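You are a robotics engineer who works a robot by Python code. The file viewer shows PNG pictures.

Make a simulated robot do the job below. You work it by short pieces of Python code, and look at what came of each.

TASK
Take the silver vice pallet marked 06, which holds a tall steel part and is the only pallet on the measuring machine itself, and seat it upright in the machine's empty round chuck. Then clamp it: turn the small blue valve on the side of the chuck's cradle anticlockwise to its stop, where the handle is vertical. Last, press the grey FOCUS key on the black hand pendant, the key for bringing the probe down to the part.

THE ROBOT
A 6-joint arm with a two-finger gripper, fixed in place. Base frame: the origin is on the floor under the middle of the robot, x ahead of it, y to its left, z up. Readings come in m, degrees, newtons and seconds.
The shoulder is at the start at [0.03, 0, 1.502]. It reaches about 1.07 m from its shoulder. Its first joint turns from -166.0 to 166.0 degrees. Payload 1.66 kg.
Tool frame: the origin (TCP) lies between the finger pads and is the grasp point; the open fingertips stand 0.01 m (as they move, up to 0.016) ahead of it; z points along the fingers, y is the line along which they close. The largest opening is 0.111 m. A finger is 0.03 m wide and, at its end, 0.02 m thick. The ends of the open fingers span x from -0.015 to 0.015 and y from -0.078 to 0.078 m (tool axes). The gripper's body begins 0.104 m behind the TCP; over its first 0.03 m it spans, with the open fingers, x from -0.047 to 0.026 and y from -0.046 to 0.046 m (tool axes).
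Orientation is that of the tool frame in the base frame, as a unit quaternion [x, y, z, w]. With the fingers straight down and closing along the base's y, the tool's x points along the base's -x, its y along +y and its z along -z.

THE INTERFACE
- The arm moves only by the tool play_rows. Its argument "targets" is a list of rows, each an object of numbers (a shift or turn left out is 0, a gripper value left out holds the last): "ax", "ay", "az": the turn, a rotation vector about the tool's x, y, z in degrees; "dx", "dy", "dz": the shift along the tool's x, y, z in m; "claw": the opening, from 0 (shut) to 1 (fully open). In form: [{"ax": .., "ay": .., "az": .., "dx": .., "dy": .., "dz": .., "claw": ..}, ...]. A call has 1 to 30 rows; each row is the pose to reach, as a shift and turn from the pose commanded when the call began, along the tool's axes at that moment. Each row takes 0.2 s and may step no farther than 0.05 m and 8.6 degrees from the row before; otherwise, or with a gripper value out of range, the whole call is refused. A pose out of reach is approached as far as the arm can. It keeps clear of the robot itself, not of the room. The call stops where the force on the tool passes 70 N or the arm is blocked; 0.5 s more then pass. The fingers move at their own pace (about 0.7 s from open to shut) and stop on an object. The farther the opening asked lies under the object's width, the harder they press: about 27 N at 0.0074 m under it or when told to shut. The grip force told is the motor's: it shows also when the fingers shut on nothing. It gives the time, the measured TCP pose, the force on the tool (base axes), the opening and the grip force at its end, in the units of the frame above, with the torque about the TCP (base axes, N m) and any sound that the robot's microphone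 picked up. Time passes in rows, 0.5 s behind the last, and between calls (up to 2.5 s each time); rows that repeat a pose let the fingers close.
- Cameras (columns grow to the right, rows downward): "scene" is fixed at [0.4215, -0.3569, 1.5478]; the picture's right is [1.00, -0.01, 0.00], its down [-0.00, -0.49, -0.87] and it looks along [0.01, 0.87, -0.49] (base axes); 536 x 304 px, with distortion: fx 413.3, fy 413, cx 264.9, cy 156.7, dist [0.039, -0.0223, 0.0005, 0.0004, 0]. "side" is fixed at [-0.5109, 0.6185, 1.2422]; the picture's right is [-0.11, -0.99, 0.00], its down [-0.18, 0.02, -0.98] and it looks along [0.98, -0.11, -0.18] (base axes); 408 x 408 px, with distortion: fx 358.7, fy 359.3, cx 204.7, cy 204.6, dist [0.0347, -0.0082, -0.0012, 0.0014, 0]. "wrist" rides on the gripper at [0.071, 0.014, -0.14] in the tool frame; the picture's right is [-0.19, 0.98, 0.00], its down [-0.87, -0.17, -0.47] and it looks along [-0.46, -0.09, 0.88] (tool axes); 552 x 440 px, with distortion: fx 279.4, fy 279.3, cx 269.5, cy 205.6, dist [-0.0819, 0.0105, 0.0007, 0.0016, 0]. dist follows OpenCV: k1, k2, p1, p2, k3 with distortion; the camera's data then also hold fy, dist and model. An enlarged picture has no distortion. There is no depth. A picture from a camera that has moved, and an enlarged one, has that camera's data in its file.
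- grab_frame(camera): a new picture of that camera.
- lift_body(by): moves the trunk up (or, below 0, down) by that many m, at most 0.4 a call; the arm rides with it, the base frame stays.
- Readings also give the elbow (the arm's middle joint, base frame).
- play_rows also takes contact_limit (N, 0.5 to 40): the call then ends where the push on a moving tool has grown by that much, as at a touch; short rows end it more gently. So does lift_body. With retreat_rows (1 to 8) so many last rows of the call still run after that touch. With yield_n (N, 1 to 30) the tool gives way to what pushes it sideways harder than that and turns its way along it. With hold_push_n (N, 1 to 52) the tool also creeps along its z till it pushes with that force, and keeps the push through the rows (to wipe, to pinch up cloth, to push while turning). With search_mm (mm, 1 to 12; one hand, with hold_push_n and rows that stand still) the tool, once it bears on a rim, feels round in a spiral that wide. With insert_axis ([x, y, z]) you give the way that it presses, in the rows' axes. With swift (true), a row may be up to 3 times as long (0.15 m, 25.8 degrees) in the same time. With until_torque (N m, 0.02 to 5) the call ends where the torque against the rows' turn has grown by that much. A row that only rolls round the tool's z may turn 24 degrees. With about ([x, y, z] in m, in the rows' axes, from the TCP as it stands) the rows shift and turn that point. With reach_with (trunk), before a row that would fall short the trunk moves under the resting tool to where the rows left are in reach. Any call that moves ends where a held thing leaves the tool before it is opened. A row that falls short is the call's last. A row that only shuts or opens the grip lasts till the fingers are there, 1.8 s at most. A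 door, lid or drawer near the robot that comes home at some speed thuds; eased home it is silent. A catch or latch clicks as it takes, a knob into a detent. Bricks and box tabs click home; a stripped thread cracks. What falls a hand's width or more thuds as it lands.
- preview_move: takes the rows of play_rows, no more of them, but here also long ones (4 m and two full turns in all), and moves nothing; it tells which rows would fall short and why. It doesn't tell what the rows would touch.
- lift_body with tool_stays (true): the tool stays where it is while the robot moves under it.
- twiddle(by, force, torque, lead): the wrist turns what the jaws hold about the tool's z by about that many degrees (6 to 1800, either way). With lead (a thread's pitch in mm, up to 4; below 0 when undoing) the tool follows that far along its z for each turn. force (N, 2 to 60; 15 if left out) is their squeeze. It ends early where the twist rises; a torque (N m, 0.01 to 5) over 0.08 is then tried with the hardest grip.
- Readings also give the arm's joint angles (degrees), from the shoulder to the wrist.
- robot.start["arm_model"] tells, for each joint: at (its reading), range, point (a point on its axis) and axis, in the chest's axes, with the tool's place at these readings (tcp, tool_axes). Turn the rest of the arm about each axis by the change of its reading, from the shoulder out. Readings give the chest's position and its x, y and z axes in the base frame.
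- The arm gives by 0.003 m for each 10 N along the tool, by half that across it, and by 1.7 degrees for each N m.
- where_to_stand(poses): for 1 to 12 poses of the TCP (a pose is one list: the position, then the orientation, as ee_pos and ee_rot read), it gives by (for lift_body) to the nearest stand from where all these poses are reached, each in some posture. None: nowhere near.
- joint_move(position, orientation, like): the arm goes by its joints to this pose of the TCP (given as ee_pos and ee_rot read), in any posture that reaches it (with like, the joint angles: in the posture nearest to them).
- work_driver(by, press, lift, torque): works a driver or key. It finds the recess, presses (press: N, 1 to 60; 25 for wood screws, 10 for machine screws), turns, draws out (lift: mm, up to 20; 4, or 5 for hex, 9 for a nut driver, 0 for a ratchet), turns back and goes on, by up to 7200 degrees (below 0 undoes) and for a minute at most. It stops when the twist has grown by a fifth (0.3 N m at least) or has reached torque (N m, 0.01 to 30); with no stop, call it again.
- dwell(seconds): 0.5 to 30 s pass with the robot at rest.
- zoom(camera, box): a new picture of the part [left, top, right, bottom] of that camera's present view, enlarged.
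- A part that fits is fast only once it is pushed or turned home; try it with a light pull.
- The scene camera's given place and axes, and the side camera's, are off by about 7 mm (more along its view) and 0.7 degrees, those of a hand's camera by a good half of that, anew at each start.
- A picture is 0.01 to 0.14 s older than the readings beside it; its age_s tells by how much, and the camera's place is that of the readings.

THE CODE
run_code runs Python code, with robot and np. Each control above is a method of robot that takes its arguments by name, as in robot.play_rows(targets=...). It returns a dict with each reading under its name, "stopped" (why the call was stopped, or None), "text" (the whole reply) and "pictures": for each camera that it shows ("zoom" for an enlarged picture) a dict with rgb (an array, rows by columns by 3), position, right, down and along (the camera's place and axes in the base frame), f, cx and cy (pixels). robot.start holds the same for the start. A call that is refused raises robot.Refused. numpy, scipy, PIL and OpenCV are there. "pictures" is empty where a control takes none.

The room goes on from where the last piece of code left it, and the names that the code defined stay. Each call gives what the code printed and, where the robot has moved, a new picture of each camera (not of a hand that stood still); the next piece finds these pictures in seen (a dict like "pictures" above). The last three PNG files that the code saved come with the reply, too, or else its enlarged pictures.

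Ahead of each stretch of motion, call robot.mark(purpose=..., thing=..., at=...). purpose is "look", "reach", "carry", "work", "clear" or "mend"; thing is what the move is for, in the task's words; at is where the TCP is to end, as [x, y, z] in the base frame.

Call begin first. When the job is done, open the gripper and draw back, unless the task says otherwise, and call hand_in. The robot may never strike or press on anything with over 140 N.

Request:
begin()

```text
The code runs in /workdir/runs/start0.
t: 0.0
ee_pos: [0.0222, 0.5148, 1.1935]
ee_rot: [0.0, 1.0, 0.0, 0.001]
ft_force: [-0.4, -0.3, -0.1]
moment: [-0.01, 0.0, 0.01]
gripper_width: 0.1107
grip_force: 0.1
joint angles: [-90.9, 46.9, 0.0, 155.7, 0.0, 90.0, 90.9]
elbow: [0.025, 0.2709, 1.7596]
trunk travel left (down, up): [-0.5, 0.09]
chest position: [0.0005, 0.0005, 1.5033]
chest axes: [[1.0, 0.0004, 0.0], [-0.0004, 1.0, 0.0], [0.0, 0.0, 1.0]]
at 0 s; pictures: scene, wrist, side
```

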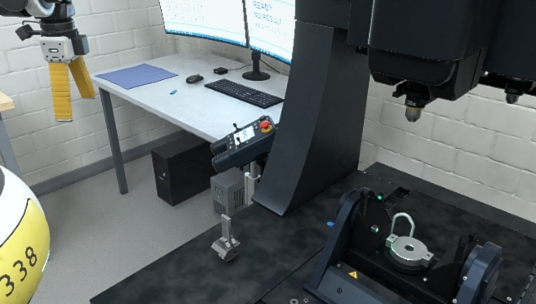

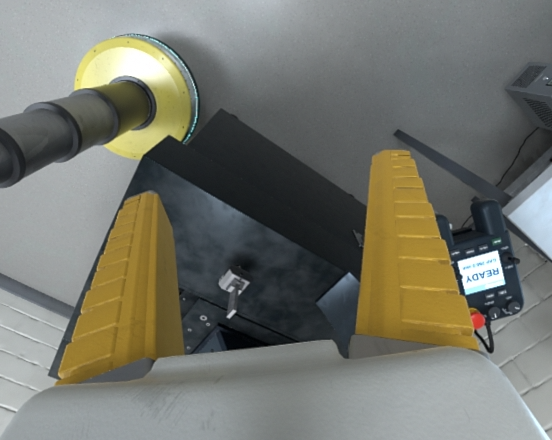

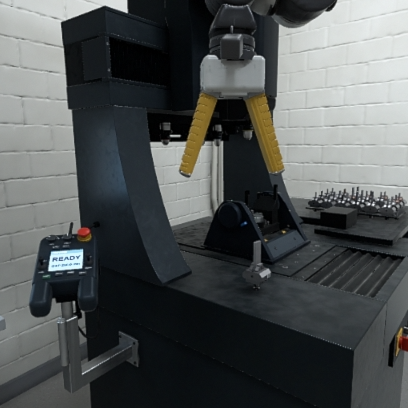

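```python
import json
from PIL import Image
import cv2
s=robot.start
print({k:v for k,v in s.items() if k not in ('pictures','text')})
for c,p in s['pictures'].items():
    print(c,{k:v for k,v in p.items() if k!='rgb'})
z1=robot.zoom(camera='scene',box=[195,205,265,275])
z2=robot.zoom(camera='scene',box=[310,170,510,304])
z3=robot.zoom(camera='scene',box=[200,105,290,185])
print(z1['text'])
print({k:v for k,v in z1['pictures']['zoom'].items() if k!='rgb'}, z1['pictures']['zoom']['rgb'].shape)
```

```text
{'stopped': None, 't': 0.0, 'ee_pos': [0.0222, 0.5148, 1.1935], 'ee_rot': [0.0, 1.0, 0.0, 0.001], 'ft_force': [-0.4, -0.3, -0.1], 'moment': [-0.01, 0.0, 0.01], 'gripper_width': 0.1107, 'grip_force': 0.1, 'joint angles': [-90.9, 46.9, 0.0, 155.7, 0.0, 90.0, 90.9], 'elbow': [0.025, 0.2709, 1.7596], 'trunk travel left (down, up)': [-0.5, 0.09], 'chest position': [0.0005, 0.0005, 1.5033], 'chest axes': [[1.0, 0.0004, 0.0], [-0.0004, 1.0, 0.0], [0.0, 0.0, 1.0]], 'arm_model': {'at': [-90.88, 46.91, 0.0, 155.74, 0.0, 90.0, 90.85], 'range': [[-164.0, 164.0], [-52.0, 84.0], [0.0, 0.0], [28.0, 167.0], [-164.0, 164.0], [-115.0, 115.0], [-172.0, 172.0]], 'point': [[0.03, 0.0, -0.1675], [0.03, 0.0, 0.0], [0.0287, 0.082, 0.0767], [0.0258, 0.2734, 0.2558], [0.0236, 0.4154, -0.0593], [0.0221, 0.5153, -0.0593], [0.0221, 0.5153, -0.1243]], 'axis': [[0.0, 0.0, -1.0], [0.0, 0.0, 0.0], [0.0, 0.0, 0.0], [0.0, 0.0, 0.0], [-0.0154, 0.9999, 0.0], [-0.9999, -0.0154, -0.0001], [0.0001, 0.0, -1.0]], 'slides': [False, False, False, False, False, False, False], 'tcp': [0.0221, 0.5153, -0.3092], 'tool_axes': [[-1.0, -0.0004, -0.0001], [-0.0005, 1.0, 0.0], [0.0001, 0.0, -1.0]]}}
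scene {'position': array([ 0.4215, -0.3569,  1.5478]), 'right': array([ 1.   , -0.006,  0.   ]), 'down': array([-0.0029, -0.4856, -0.8742]), 'along': array([ 0.0052,  0.8742, -0.4856]), 'f': 413.3, 'cx': 264.9, 'cy': 156.7, 'fy': 413.0, 'dist': array([ 0.039 , -0.0223,  0.0005,  0.0004,  0.    ]), 'model': 'radial', 'age_s': 0.081}
wrist {'position': array([-0.0505,  0.5271,  1.3338]), 'right': array([0.189, 0.982, 0.001]), 'down': array([ 0.866 , -0.1672,  0.4712]), 'along': array([ 0.4629, -0.0882, -0.882 ]), 'f': 279.4, 'cx': 269.5, 'cy': 205.6, 'fy': 279.3, 'dist': array([-0.0819,  0.0105,  0.0007,  0.0016,  0.    ]), 'model': 'radial', 'age_s': 0.025}
side {'position': array([-0.5109,  0.6185,  1.2422]), 'right': array([-0.1145, -0.9934,  0.    ]), 'down': array([-0.1829,  0.0211, -0.9829]), 'along': array([ 0.9764, -0.1126, -0.1842]), 'f': 358.7, 'cx': 204.7, 'cy': 204.6, 'fy': 359.3, 'dist': array([ 0.0347, -0.0082, -0.0012,  0.0014,  0.    ]), 'model': 'radial', 'age_s': 0.06}
4.39 times; it has an f, cx and cy of its own
{'position': array([ 0.4215, -0.3569,  1.5478]), 'right': array([ 1.   , -0.006,  0.   ]), 'down': array([-0.0029, -0.4856, -0.8742]), 'along': array([ 0.0052,  0.8742, -0.4856]), 'f': 1814.9, 'cx': 421.0, 'cy': -211.9, 'age_s': 0.081} (306, 536, 3)
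at 0 s; pictures: 002_zoom.png, 003_zoom.png, 004_zoom.png
```

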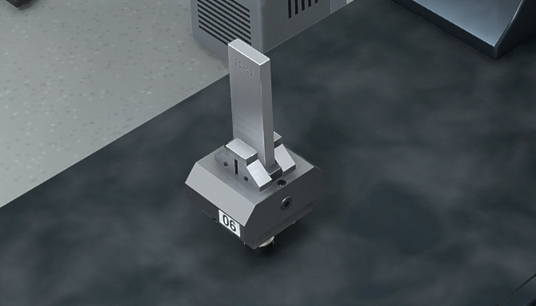

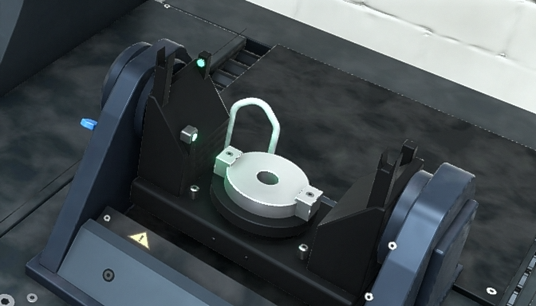

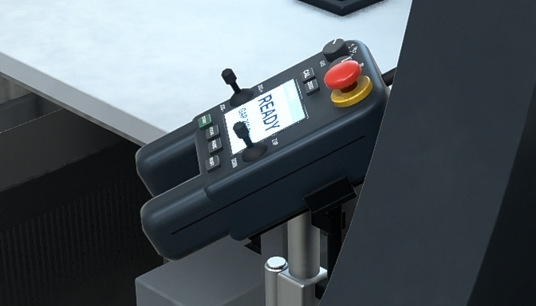

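```python
Z={}
Z['sc_pal']=z1['pictures']['zoom'];Z['sc_ch']=z2['pictures']['zoom'];Z['sc_pen']=z3['pictures']['zoom']
def zoom(name,cam,box):
    r=robot.zoom(camera=cam,box=box); Z[name]=r['pictures']['zoom']; print(name,r['text'],Z[name]['rgb'].shape); return Z[name]
zoom('si_pal','side',[225,232,293,300])
zoom('si_ch','side',[195,170,315,290])
zoom('si_pen','side',[20,215,120,315])
```

```text
si_pal 6.01 times; it has an f, cx and cy of its own (408, 408, 3)
si_ch 3.41 times; it has an f, cx and cy of its own (408, 408, 3)
si_pen 4.10 times; it has an f, cx and cy of its own (408, 408, 3)
at 0 s; pictures: 005_zoom.png, 006_zoom.png, 007_zoom.png
```

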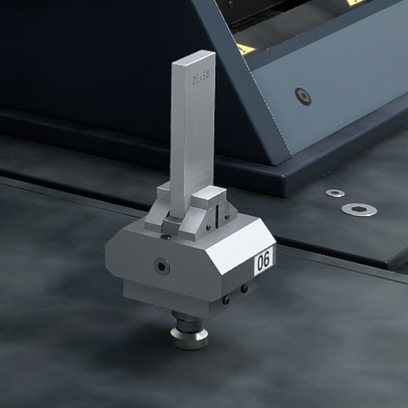

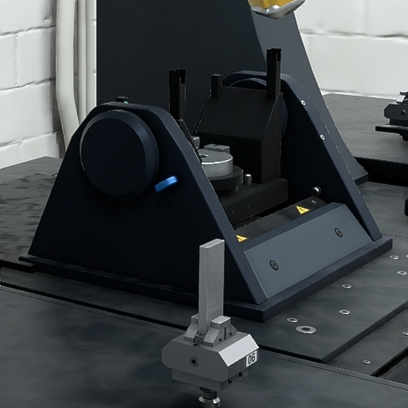

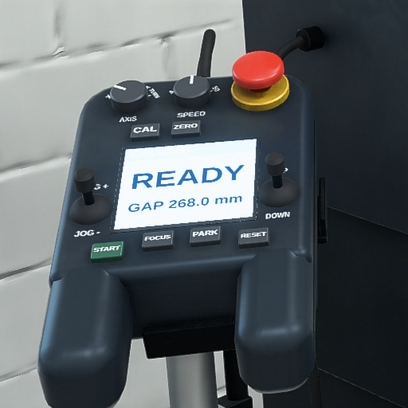

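```python
zoom('w_pal','wrist',[190,255,282,329])
zoom('w_pen','wrist',[430,220,552,330])
zoom('sc_ch2','scene',[365,220,455,280])
```

```text
w_pal 5.77 times; it has an f, cx and cy of its own (443, 552, 3)
w_pen 3.62 times; it has an f, cx and cy of its own (443, 552, 3)
sc_ch2 5.11 times; it has an f, cx and cy of its own (306, 536, 3)
at 0 s; pictures: 008_zoom.png, 009_zoom.png, 010_zoom.png
```

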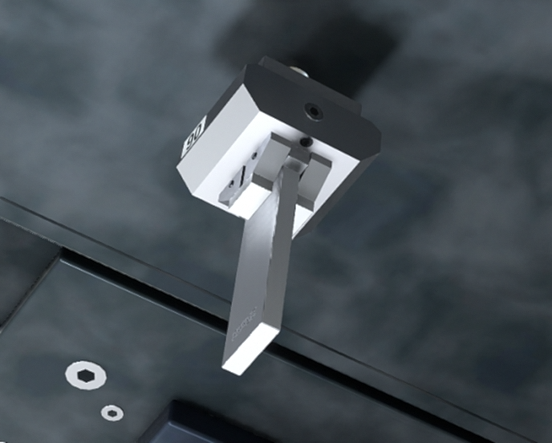

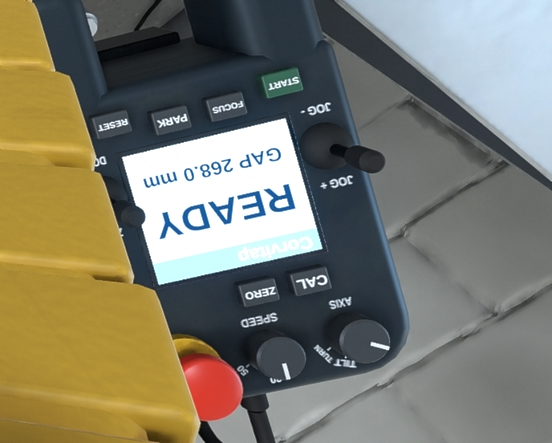

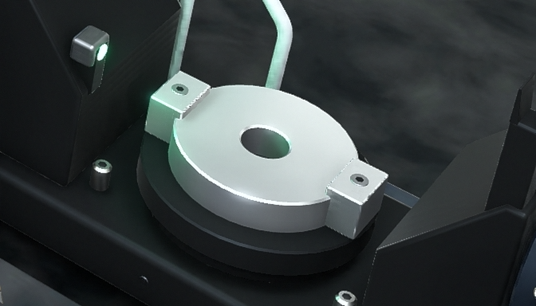

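```python
from scipy.spatial.transform import Rotation as R
np.set_printoptions(precision=4,suppress=True,linewidth=160)
def ray(p,u,v):
    if 'dist' in p and p.get('dist') is not None:
        K=np.array([[p['f'],0,p['cx']],[0,p.get('fy',p['f']),p['cy']],[0,0,1]])
        x,y=cv2.undistortPoints(np.array([[[u,v]]],float),K,np.array(p['dist'],float))[0,0]
    else:
        x=(u-p['cx'])/p['f'];y=(v-p['cy'])/p['f']
    d=x*np.array(p['right'])+y*np.array(p['down'])+np.array(p['along'])
    return np.array(p['position']),d/np.linalg.norm(d)
def proj(p,X):
    X=np.atleast_2d(X)-np.array(p['position'])
    c=np.stack([X@p['right'],X@p['down'],X@p['along']],1)
    if 'dist' in p and p.get('dist') is not None:
        K=np.array([[p['f'],0,p['cx']],[0,p.get('fy',p['f']),p['cy']],[0,0,1]])
        return cv2.projectPoints(c,np.zeros(3),np.zeros(3),K,np.array(p['dist'],float))[0][:,0]
    return np.stack([p['f']*c[:,0]/c[:,2]+p['cx'],p['f']*c[:,1]/c[:,2]+p['cy']],1)
def tri(obs,pr=True,name=''):
    A=np.zeros((3,3));b=np.zeros(3);rs=[]
    for n,u,v in obs:
        o,d=ray(Z[n],u,v);M=np.eye(3)-np.outer(d,d);A+=M;b+=M@o;rs.append((o,d))
    X=np.linalg.solve(A,b)
    e=[np.linalg.norm(np.cross(X-o,d))*1000 for o,d in rs]
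    if pr: print(name,X,np.round(e,1))
    return X
def onz(n,u,v,z):
    o,d=ray(Z[n],u,v);return o+d*(z-o[2])/d[2]
top=tri([('sc_pal',249,52),('si_pal',193,58),('w_pal',251,349)],name='part top')
lab=tri([('sc_pal',229,223),('si_pal',263,261),('w_pal',193,137)],name='label')
scr=tri([('si_pal',162,267),('w_pal',313,112)],name='screw')
ch=tri([('sc_ch2',265,142),('si_ch',205,155)],name='chuck')
va=tri([('sc_ch',87,124),('si_ch',166,184)],name='valve')
fo=tri([('sc_pen',211,132),('si_pen',157,238),('w_pen',227,105)],name='focus')
st=tri([('sc_pen',204,121),('si_pen',107,249),('w_pen',282,82)],name='start')
re=tri([('sc_pen',213,162),('si_pen',254,235),('w_pen',112,124)],name='reset')
es=tri([('sc_pen',342,73),('si_pen',257,66),('w_pen',207,388)],name='estop')
```

```text
part top [0.3392 0.3844 0.9842] [1.1 3.3 2.7]
label [0.3273 0.3549 0.8972] [1.5 3.3 2.3]
screw [0.323  0.4004 0.8991] [2.6 2.6]
chuck [0.7209 0.2956 0.9678] [2.5 2.5]
valve [0.5693 0.3702 0.9732] [0. 0.]
focus [0.3162 0.8622 0.9341] [2.5 3.7 4.6]
start [0.3083 0.8874 0.9321] [2.7 3.8 4.7]
reset [0.3207 0.8103 0.9318] [2.4 3.5 3.9]
estop [0.428  0.8261 1.0047] [3.  3.9 4.2]
at 0 s; pictures: none, as the robot has not moved
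```

```python
zoom('sc_head','scene',[330,0,536,150])
zoom('si_head','side',[130,80,290,240])
zoom('sc_grip','scene',[0,0,140,135])
```

```text
sc_head 2.05 times; it has an f, cx and cy of its own (306, 536, 3)
si_head 2.56 times; it has an f, cx and cy of its own (408, 408, 3)
sc_grip 2.28 times; it has an f, cx and cy of its own (306, 536, 3)
at 0 s; pictures: 011_zoom.png, 012_zoom.png, 013_zoom.png
```

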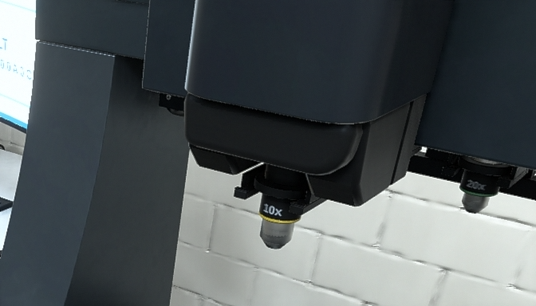

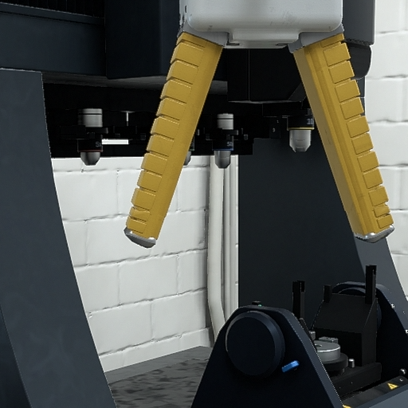

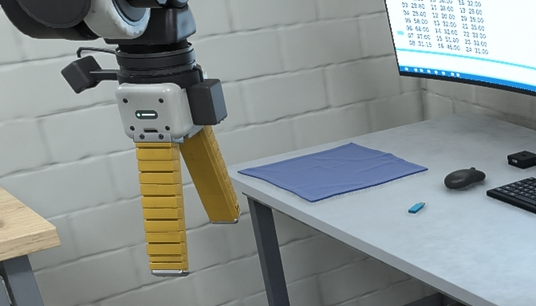

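```python
zoom('sc_val','scene',[300,199,389,250])
zoom('si_val','side',[215,190,283,258])
zoom('si_grip','side',[170,60,300,190])
```

```text
sc_val 6.00 times; it has an f, cx and cy of its own (306, 536, 3)
si_val 6.01 times; it has an f, cx and cy of its own (408, 408, 3)
si_grip 3.15 times; it has an f, cx and cy of its own (408, 408, 3)
at 0 s; pictures: 014_zoom.png, 015_zoom.png, 016_zoom.png
```

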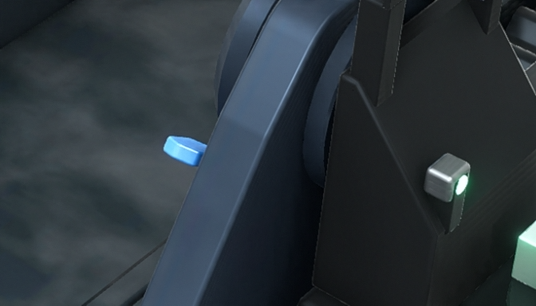

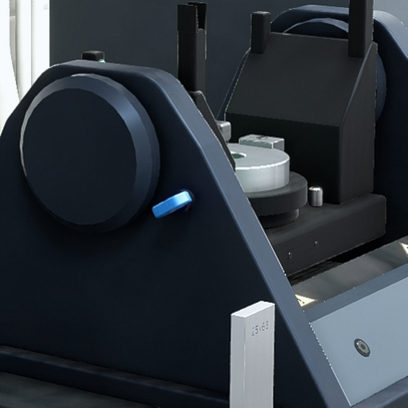

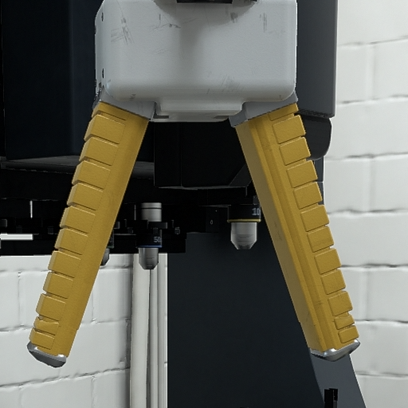

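```python
tri([('sc_head',275,247),('si_head',300,151)],name='probe tip')
def show(name,box=None,k=3,fn=None,pts=None,grid=20,gamma=1.0,lines=None):
    p=Z[name] if isinstance(name,str) else name
    im=p['rgb']
    if box is None: box=[0,0,im.shape[1],im.shape[0]]
    l,t,r,b=box
    c=im[t:b,l:r]
    if gamma!=1: c=(255*(c/255.)**gamma).astype(np.uint8)
    c=cv2.resize(np.ascontiguousarray(c),None,fx=k,fy=k,interpolation=cv2.INTER_CUBIC)
    T=lambda u,v:(int(round((u-l+.5)*k-.5)),int(round((v-t+.5)*k-.5)))
    if grid:
        for u in range((l//grid+1)*grid,r,grid):
            x=T(u,0)[0];cv2.line(c,(x,0),(x,8),(255,255,0),1);cv2.putText(c,str(u),(x-12,20),0,.38,(255,255,0),1)
            for v in range((t//grid+1)*grid,b,grid):
                cv2.circle(c,T(u,v),1,(255,255,0),-1)
        for v in range((t//grid+1)*grid,b,grid):
            y=T(0,v)[1];cv2.line(c,(0,y),(8,y),(255,255,0),1);cv2.putText(c,str(v),(10,y+4),0,.38,(255,255,0),1)
    if pts is not None:
        for u,v in proj(p,pts):
            cv2.drawMarker(c,T(u,v),(255,0,0),cv2.MARKER_CROSS,7,1)
    if lines is not None:
        for L in lines:
            q=proj(p,L)
            for a,bb in zip(q[:-1],q[1:]): cv2.line(c,T(*a),T(*bb),(255,0,0),1)
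    Image.fromarray(c).save(fn or f'v_{name}.png')
show('sc_pal',[160,25,350,270],4)
show('si_pal',[80,35,300,365],3)
show('w_pal',[150,40,400,390],3)
```

```text
probe tip [0.6943 0.3348 1.2356] [1.3 1.3]
at 0 s; pictures: v_sc_pal.png, v_si_pal.png, v_w_pal.png
```

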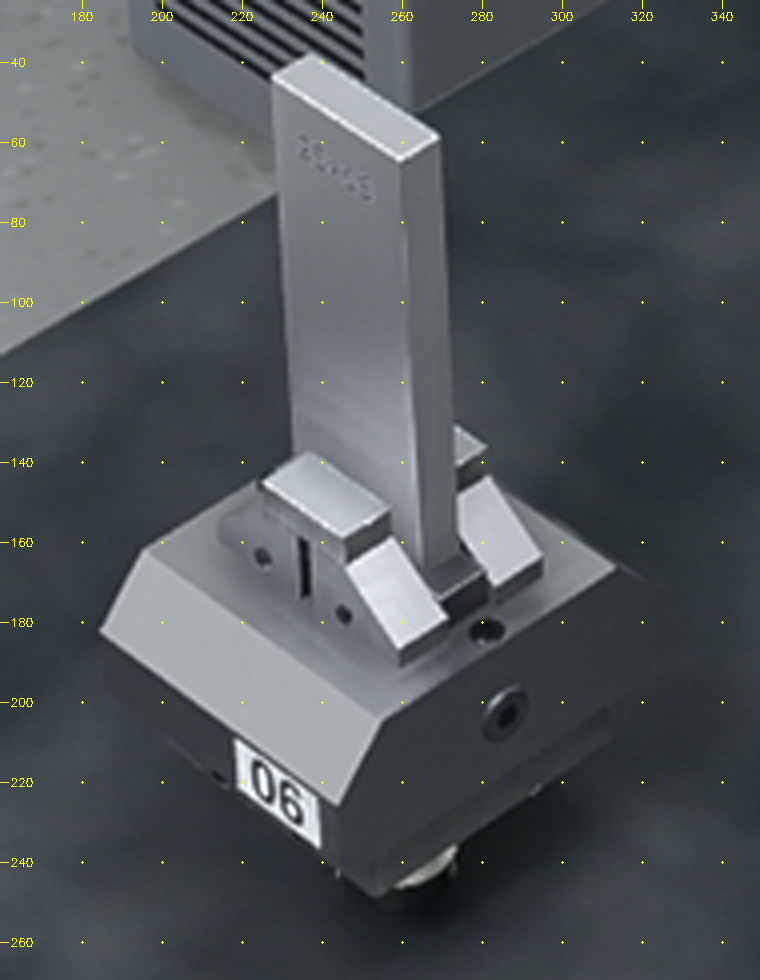

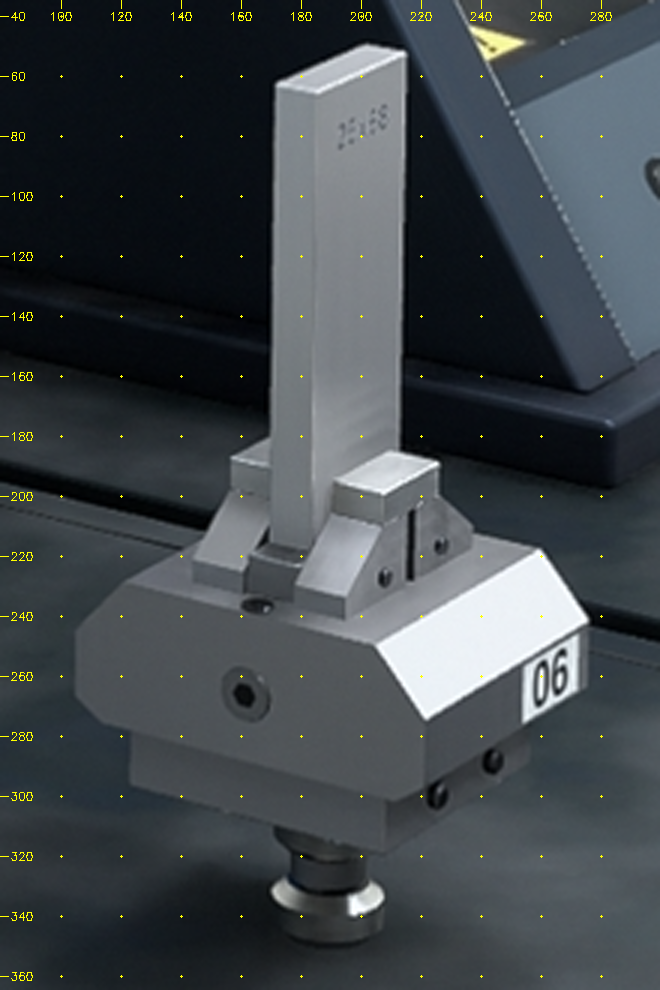

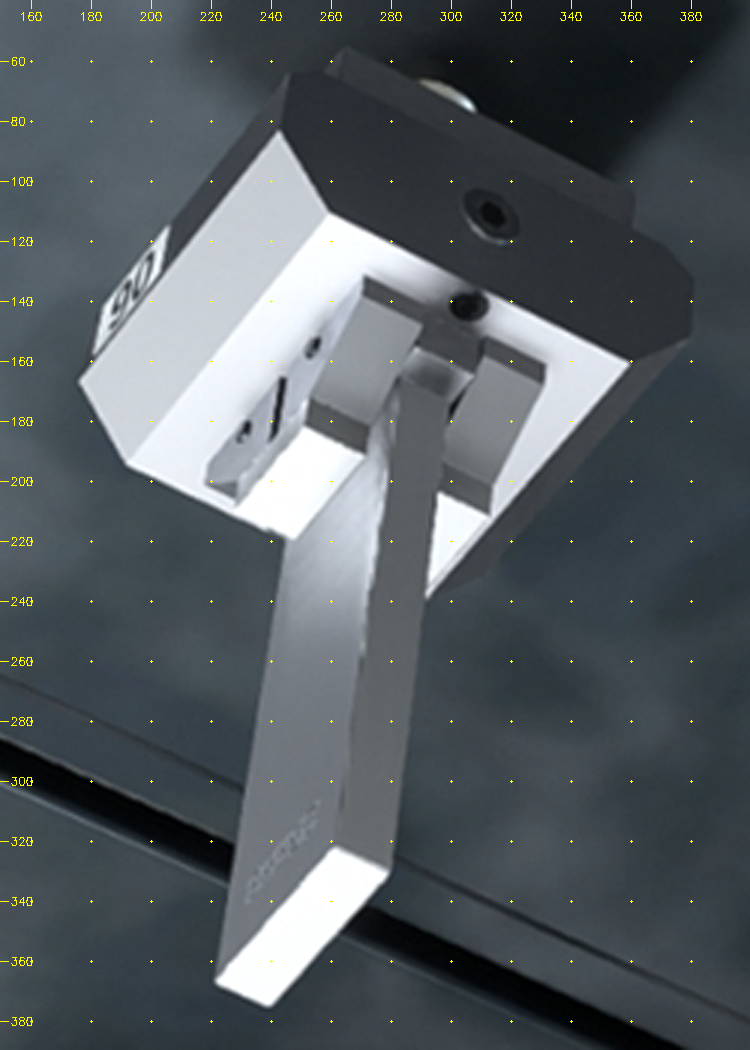

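```python
show('sc_ch',None,2,gamma=0.6,grid=40)
show('si_ch',None,2.5,gamma=0.6,grid=40)
show('sc_ch2',[120,50,420,290],3.5,gamma=0.8)
```

```text
at 0 s; pictures: v_sc_ch.png, v_si_ch.png, v_sc_ch2.png
```

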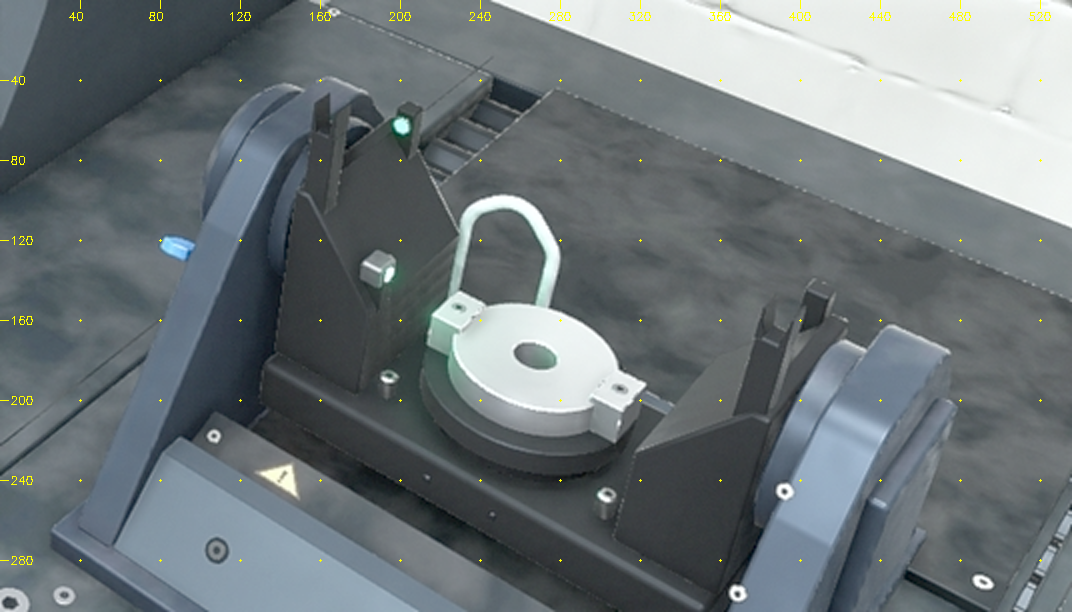

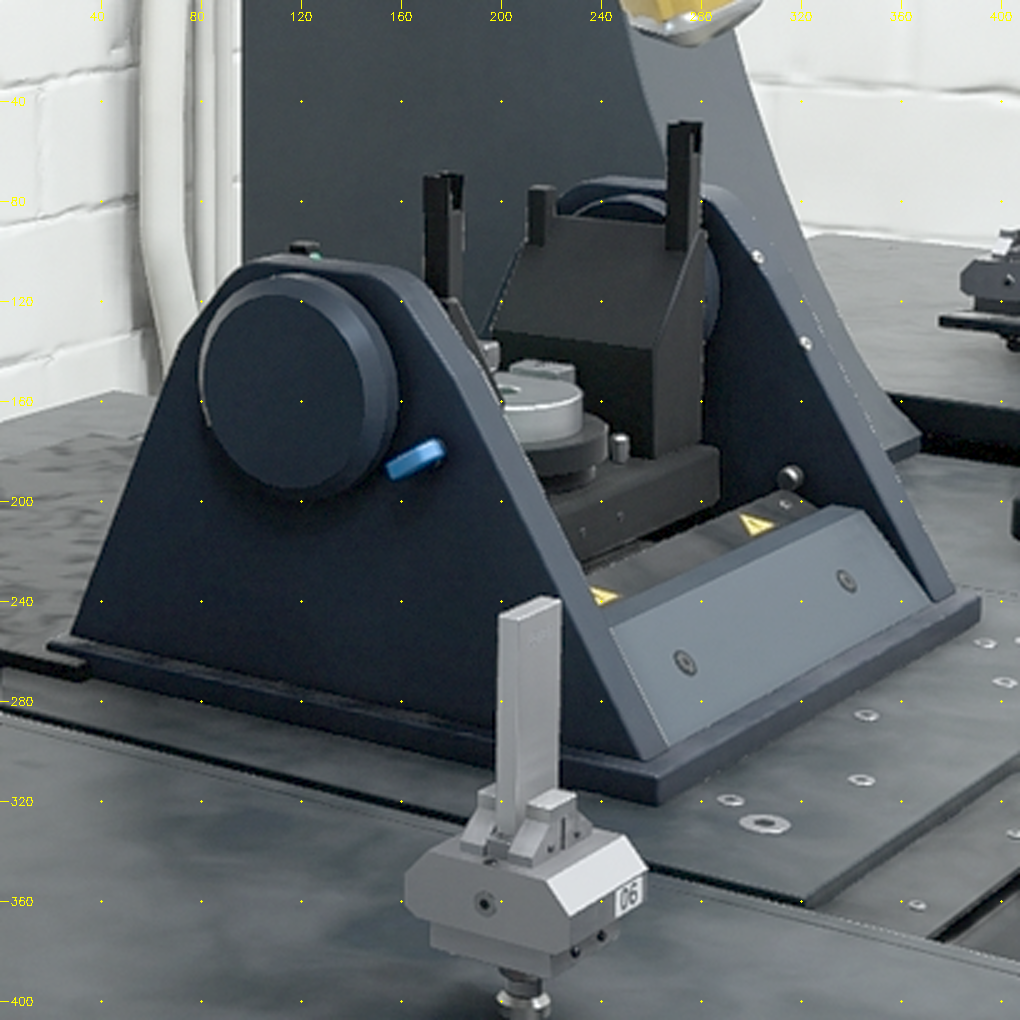

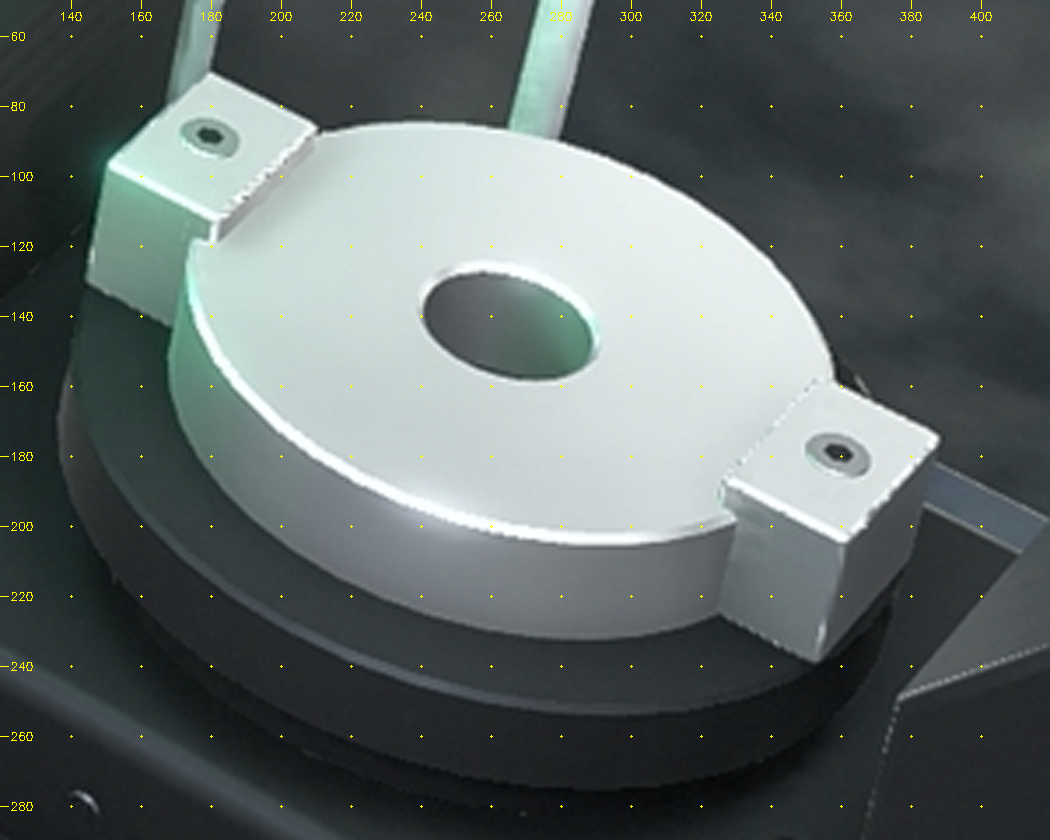

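```python
show('sc_pen',[130,30,400,270],4,gamma=0.7)
show('si_pen',[40,30,340,300],3.5,gamma=0.7)
show('w_pen',[70,40,420,430],3,gamma=0.7)
```

```text
at 0 s; pictures: v_sc_pen.png, v_si_pen.png, v_w_pen.png
```

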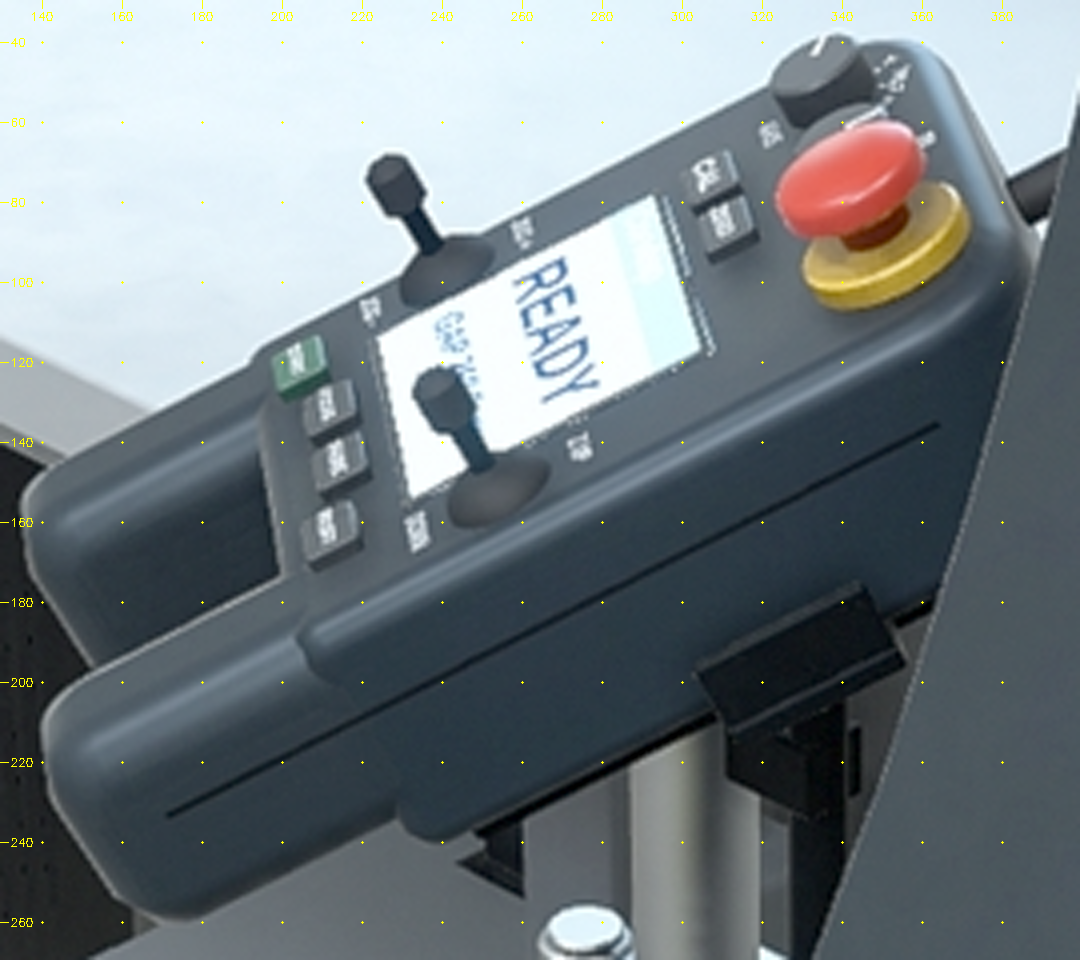

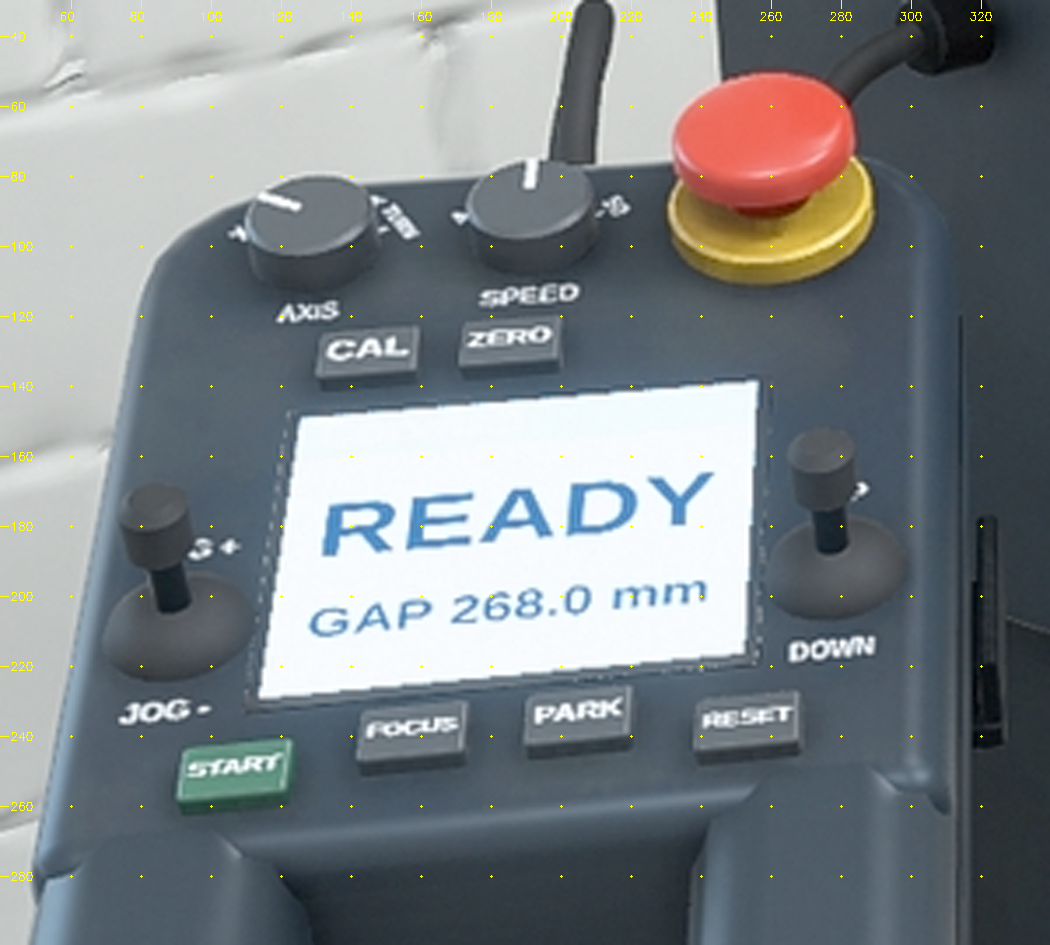

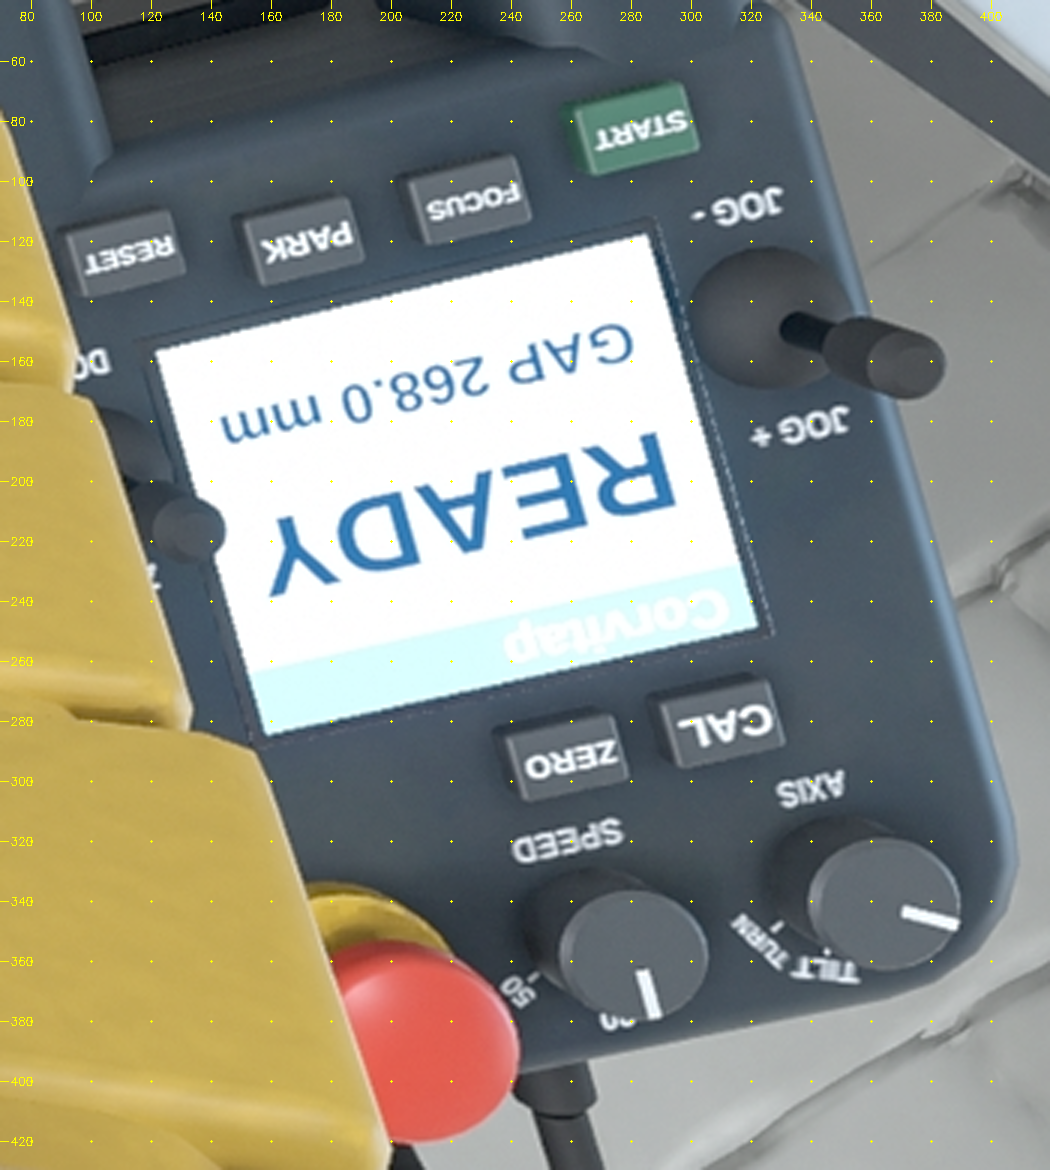

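```python
zoom('sc_tip','scene',[35,80,124,131])
zoom('si_tipL','side',[160,125,228,193])
zoom('si_tipR','side',[235,125,303,193])
show('sc_tip',None,2,gamma=0.8,grid=40)
show('si_tipL',None,2,gamma=0.8,grid=40)
show('si_tipR',None,2,gamma=0.8,grid=40)
```

```text
sc_tip 6.01 times; it has an f, cx and cy of its own (306, 536, 3)
si_tipL 6.00 times; it has an f, cx and cy of its own (408, 408, 3)
si_tipR 6.02 times; it has an f, cx and cy of its own (408, 408, 3)
at 0 s; pictures: v_sc_tip.png, v_si_tipL.png, v_si_tipR.png
```

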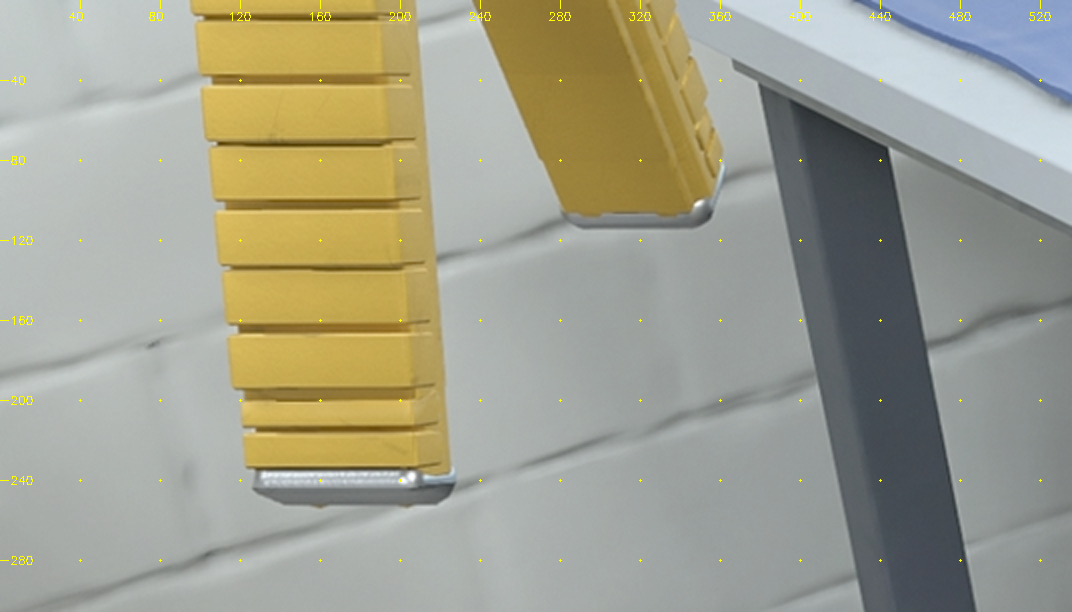

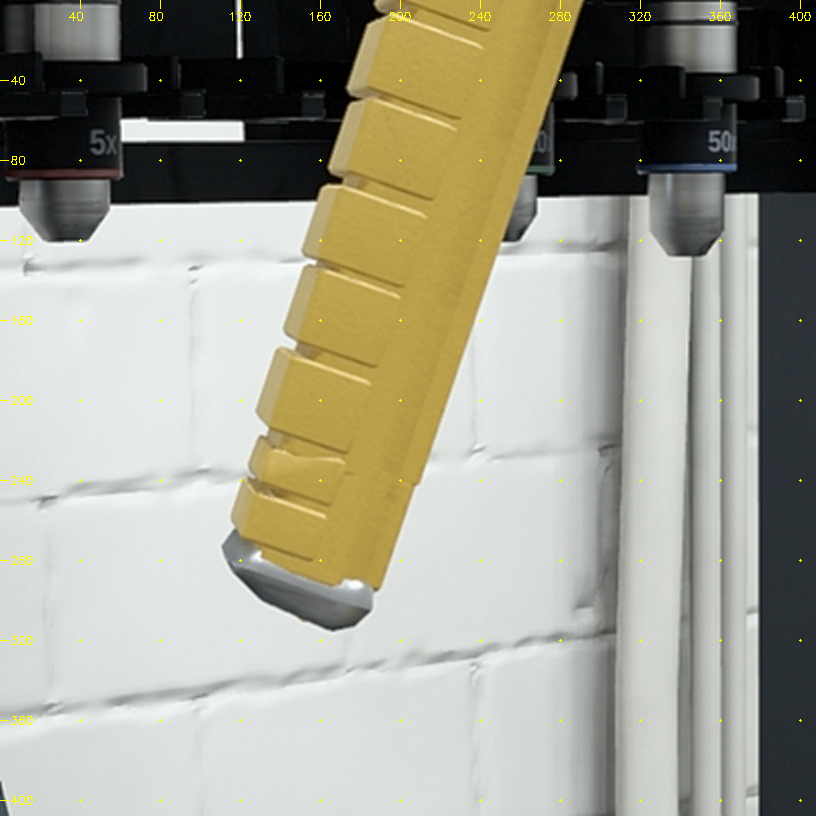

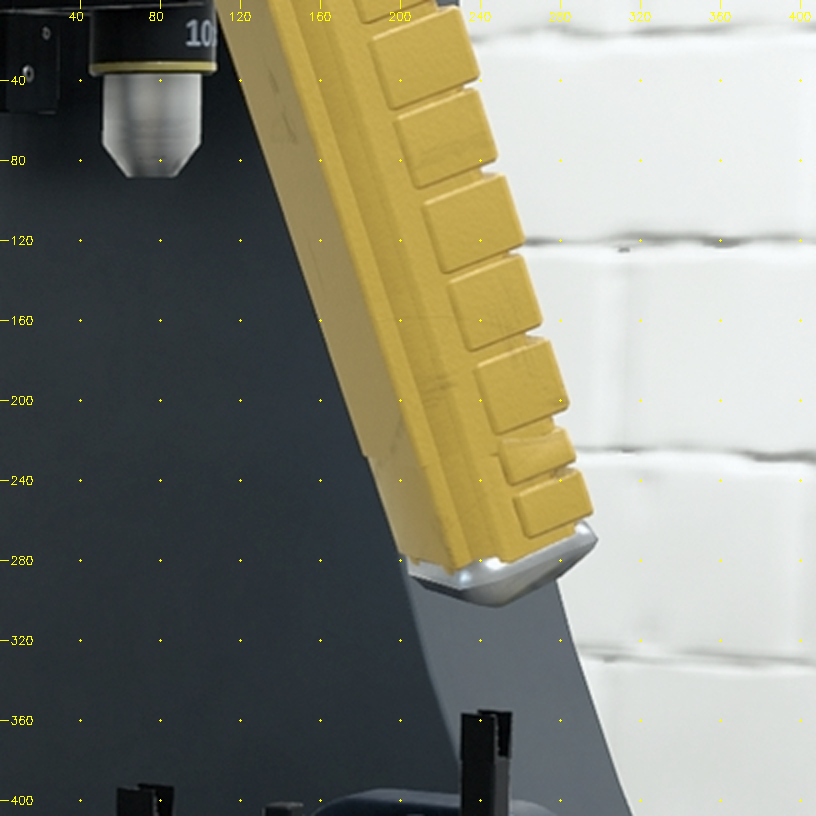

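```python
from scipy.optimize import least_squares
CAM={}
def camof(n): return CAM.get(n) or {'sc':'scene','si':'side','w_':'wrist'}[n[:2]]
OBS={
'pFL':[('sc_pal',227.5,43.5),('si_pal',184.5,66),('w_pal',261,322)],
'pFR':[('sc_pal',259.5,64.5),('si_pal',215,52),('w_pal',221.5,367)],
'pBR':[('sc_pal',269.5,58.5),('si_pal',202,49.5),('w_pal',239.5,375)],
'pBL':[('sc_pal',237,38),('si_pal',171.5,62.5),('w_pal',279.5,330)],
'bFL':[('sc_pal',195.5,162),('si_pal',204.5,249),('w_pal',259.5,110.5)],
'bFR':[('sc_pal',255,204),('si_pal',259,217.5),('w_pal',192,194)],
'bBL':[('si_pal',122,228),('w_pal',359.5,160.5)],
'cFL':[('sc_pal',184.5,182),('si_pal',221.5,274.5),('w_pal',242.5,83)],
'cFR':[('sc_pal',244,225.5),('si_pal',276,241.5),('w_pal',176,167)],
'scrL':[('si_pal',161,266),('w_pal',313.5,111)],
'baseFL':[('si_pal',208,319),('w_pal',265,55.5)],
'screwA':[('sc_ch',108,275),('si_ch',274,264.5)],
'wR1':[('sc_ch',392,245),('si_ch',302.5,102.5)],
'wR2':[('sc_ch',368.5,296.5),('si_ch',322,137)],
'pinR':[('sc_ch',303,247),('si_ch',247.5,174)],
'ts':[('sc_ch',31.5,297.5),('si_pal',334.5,193),('w_pal',112,412.5)],
'tb':[('sc_ch',5,301),('si_pal',359,209.5),('w_pal',85.5,375.5)],
'probe':[('sc_head',275,245.5),('si_tipR',76,88)],
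'postL':[('sc_ch',165,50),('si_ch',177,69)],
'post2R':[('sc_ch',409,144),('si_ch',217,75)],
'sBL':[('sc_pen',223.5,114),('si_pen',113.5,229),('w_pen',285,117)],
'sBR':[('sc_pen',232,153.5),('si_pen',252.5,216),('w_pen',121.5,156.5)],
'sTL':[('sc_pen',293,78.5),('si_pen',125.5,148.5),('w_pen',322,248)],
'sTR':[('sc_pen',304.5,116.5),('si_pen',256.5,138.5),('w_pen',158.5,284.5)],
'FOCUS':[('sc_pen',211,130.5),('si_pen',157.3,237),('w_pen',227.5,106.3)],
'START':[('sc_pen',203.5,119),('si_pen',106.5,248.5),('w_pen',283.5,82.5)],
'PARK':[('sc_pen',213.5,144),('si_pen',204.7,232.5),('w_pen',171.7,119.7)],
'RESET':[('sc_pen',211.3,161),('si_pen',253,234.5),('w_pen',112.5,124.5)],
'joyL':[('sc_pen',227,71.5),('si_pen',83.5,174.5),('w_pen',372,160.5)],
'joyR':[('sc_pen',238.5,125),('si_pen',274,159),('w_pen',132,216)],
}
FIX={}   # name:(xyz,sigma)
def corr(n,c):
    p=dict(Z[n]);k=camof(n);x=c[k]
    M=np.stack([p['right'],p['down'],p['along']],1)
    U,_,Vt=np.linalg.svd(M);M=U@Vt
    p['position']=np.array(p['position'])+M@x[:3]
    M=M@R.from_rotvec(x[3:]).as_matrix()
    p['right'],p['down'],p['along']=M.T
    return p
def BA(extra=None,pr=True,sig=0.7):
    names=list(OBS);X0=np.array([tri(OBS[n],False) if len(OBS[n])>1 else FIX[n][0] for n in names])
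    ims=sorted({o[0] for n in names for o in OBS[n]})
    by={im:[(i,o[1],o[2]) for i,n in enumerate(names) for o in OBS[n] if o[0]==im] for im in ims}
    def un(x): return {'scene':x[:6],'side':x[6:12],'wrist':x[12:18]},x[18:].reshape(-1,3)
    def f(x):
        c,X=un(x);r=[]
        for im in ims:
            a=np.array(by[im]);r.append(((proj(corr(im,c),X[a[:,0].astype(int)])-a[:,1:])/sig).ravel())
        sg=np.array([.004,.004,.007,*[np.radians(.42)]*3])
        r+= [c['scene']/sg,c['side']/sg,c['wrist']/(sg*.55)]
        P=dict(zip(names,X))
        for n,(xyz,s_) in FIX.items(): r.append((P[n]-xyz)/s_)
        if extra: r.append(np.array(extra(P)))
        return np.concatenate(r)
    so=least_squares(f,np.r_[np.zeros(18),X0.ravel()],loss='soft_l1',f_scale=2,x_scale=0.001)
    c,X=un(so.x);P=dict(zip(names,X))
    if pr:
        for k in c: print(k,c[k][:3]*1000,np.degrees(c[k][3:]))
        for n in names: print(n,P[n],[round(float(np.linalg.norm(proj(corr(o[0],c),P[n])[0]-o[1:])),1) for o in OBS[n]])
    return c,P
def ex(P): return [(P['pFL'][2]-P['pFR'][2])/.0003,(P['bFL'][2]-P['bFR'][2])/.0003,(P['bFL'][2]-P['bBL'][2])/.0003,(P['ts'][2]-P['tb'][2])/.0003]
C,P=BA(ex)
ee=np.array(s['ee_pos'])
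for n in ['sc_tip','si_tipL','si_tipR']:
    pts=[ee+[x,y,-z] for x in(-.015,.015) for y,z in((-.078,0.),(-.0555,.005),(.0555,.005),(.078,0.),(.064,.01),(-.064,.01))]
    show(corr(n,C),None,1.5,fn=f'v_{n}.png',pts=np.array(pts),grid=40)
```

```text
scene [-0.2715  1.0785  3.2833] [-0.1688  0.4124  0.5409]
side [ 3.2786  1.0097 -5.1031] [0.1538 0.1141 0.4388]
wrist [ 0.8695  0.8054 -0.9531] [-0.0482 -0.0264 -0.1807]
pFL [0.3329 0.3876 0.9829] [0.1, 0.9, 0.6]
pFR [0.3502 0.3701 0.983 ] [0.1, 0.3, 0.2]
pBR [0.3548 0.3747 0.983 ] [0.1, 0.6, 0.4]
pBL [0.3374 0.3923 0.983 ] [0.3, 0.3, 0.1]
bFL [0.3122 0.3833 0.9095] [0.5, 0.6, 0.3]
bFR [0.3455 0.3501 0.9095] [0.2, 0.3, 0.3]
bBL [0.3409 0.412  0.9095] [0.6, 0.5]
cFL [0.3064 0.3776 0.9006] [0.1, 0.1, 0.1]
cFR [0.3399 0.3442 0.9005] [0.2, 0.3, 0.2]
scrL [0.326  0.3982 0.8976] [0.3, 0.2]
baseFL [0.314  0.381  0.8779] [0.3, 0.3]
screwA [0.5813 0.2545 0.8874] [0.1, 0.1]
wR1 [0.7712 0.165  1.0109] [0.1, 0.1]
wR2 [0.7539 0.1477 0.9751] [0.0, 0.1]
pinR [0.7413 0.2344 0.939 ] [0.2, 0.3]
ts [0.514  0.2584 0.8557] [0.1, 0.0, 0.0]
tb [0.489  0.2541 0.8558] [0.6, 0.3, 0.1]
probe [0.6966 0.3254 1.2359] [0.4, 0.2]
postL [0.6315 0.3406 1.0723] [0.2, 0.2]
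post2R [0.8164 0.2502 1.0372] [0.0, 0.0]
sBL [0.3341 0.8915 0.9342] [0.5, 0.2, 0.2]
sBR [0.3448 0.8155 0.9344] [0.1, 0.1, 0.2]
sTL [0.3951 0.9    0.9636] [0.4, 0.5, 0.2]
sTR [0.4056 0.824  0.9639] [0.1, 0.4, 0.3]
FOCUS [0.3244 0.8647 0.9316] [0.3, 0.2, 0.1]
START [0.3163 0.8907 0.9294] [0.2, 0.3, 0.1]
PARK [0.328  0.839  0.9316] [0.2, 0.3, 0.2]
RESET [0.3276 0.812  0.9293] [0.2, 0.2, 0.2]
joyL [0.3371 0.9067 0.9671] [0.8, 0.5, 0.5]
joyR [0.3519 0.8023 0.9669] [0.6, 0.3, 0.3]
at 0 s; pictures: v_sc_tip.png, v_si_tipL.png, v_si_tipR.png
```

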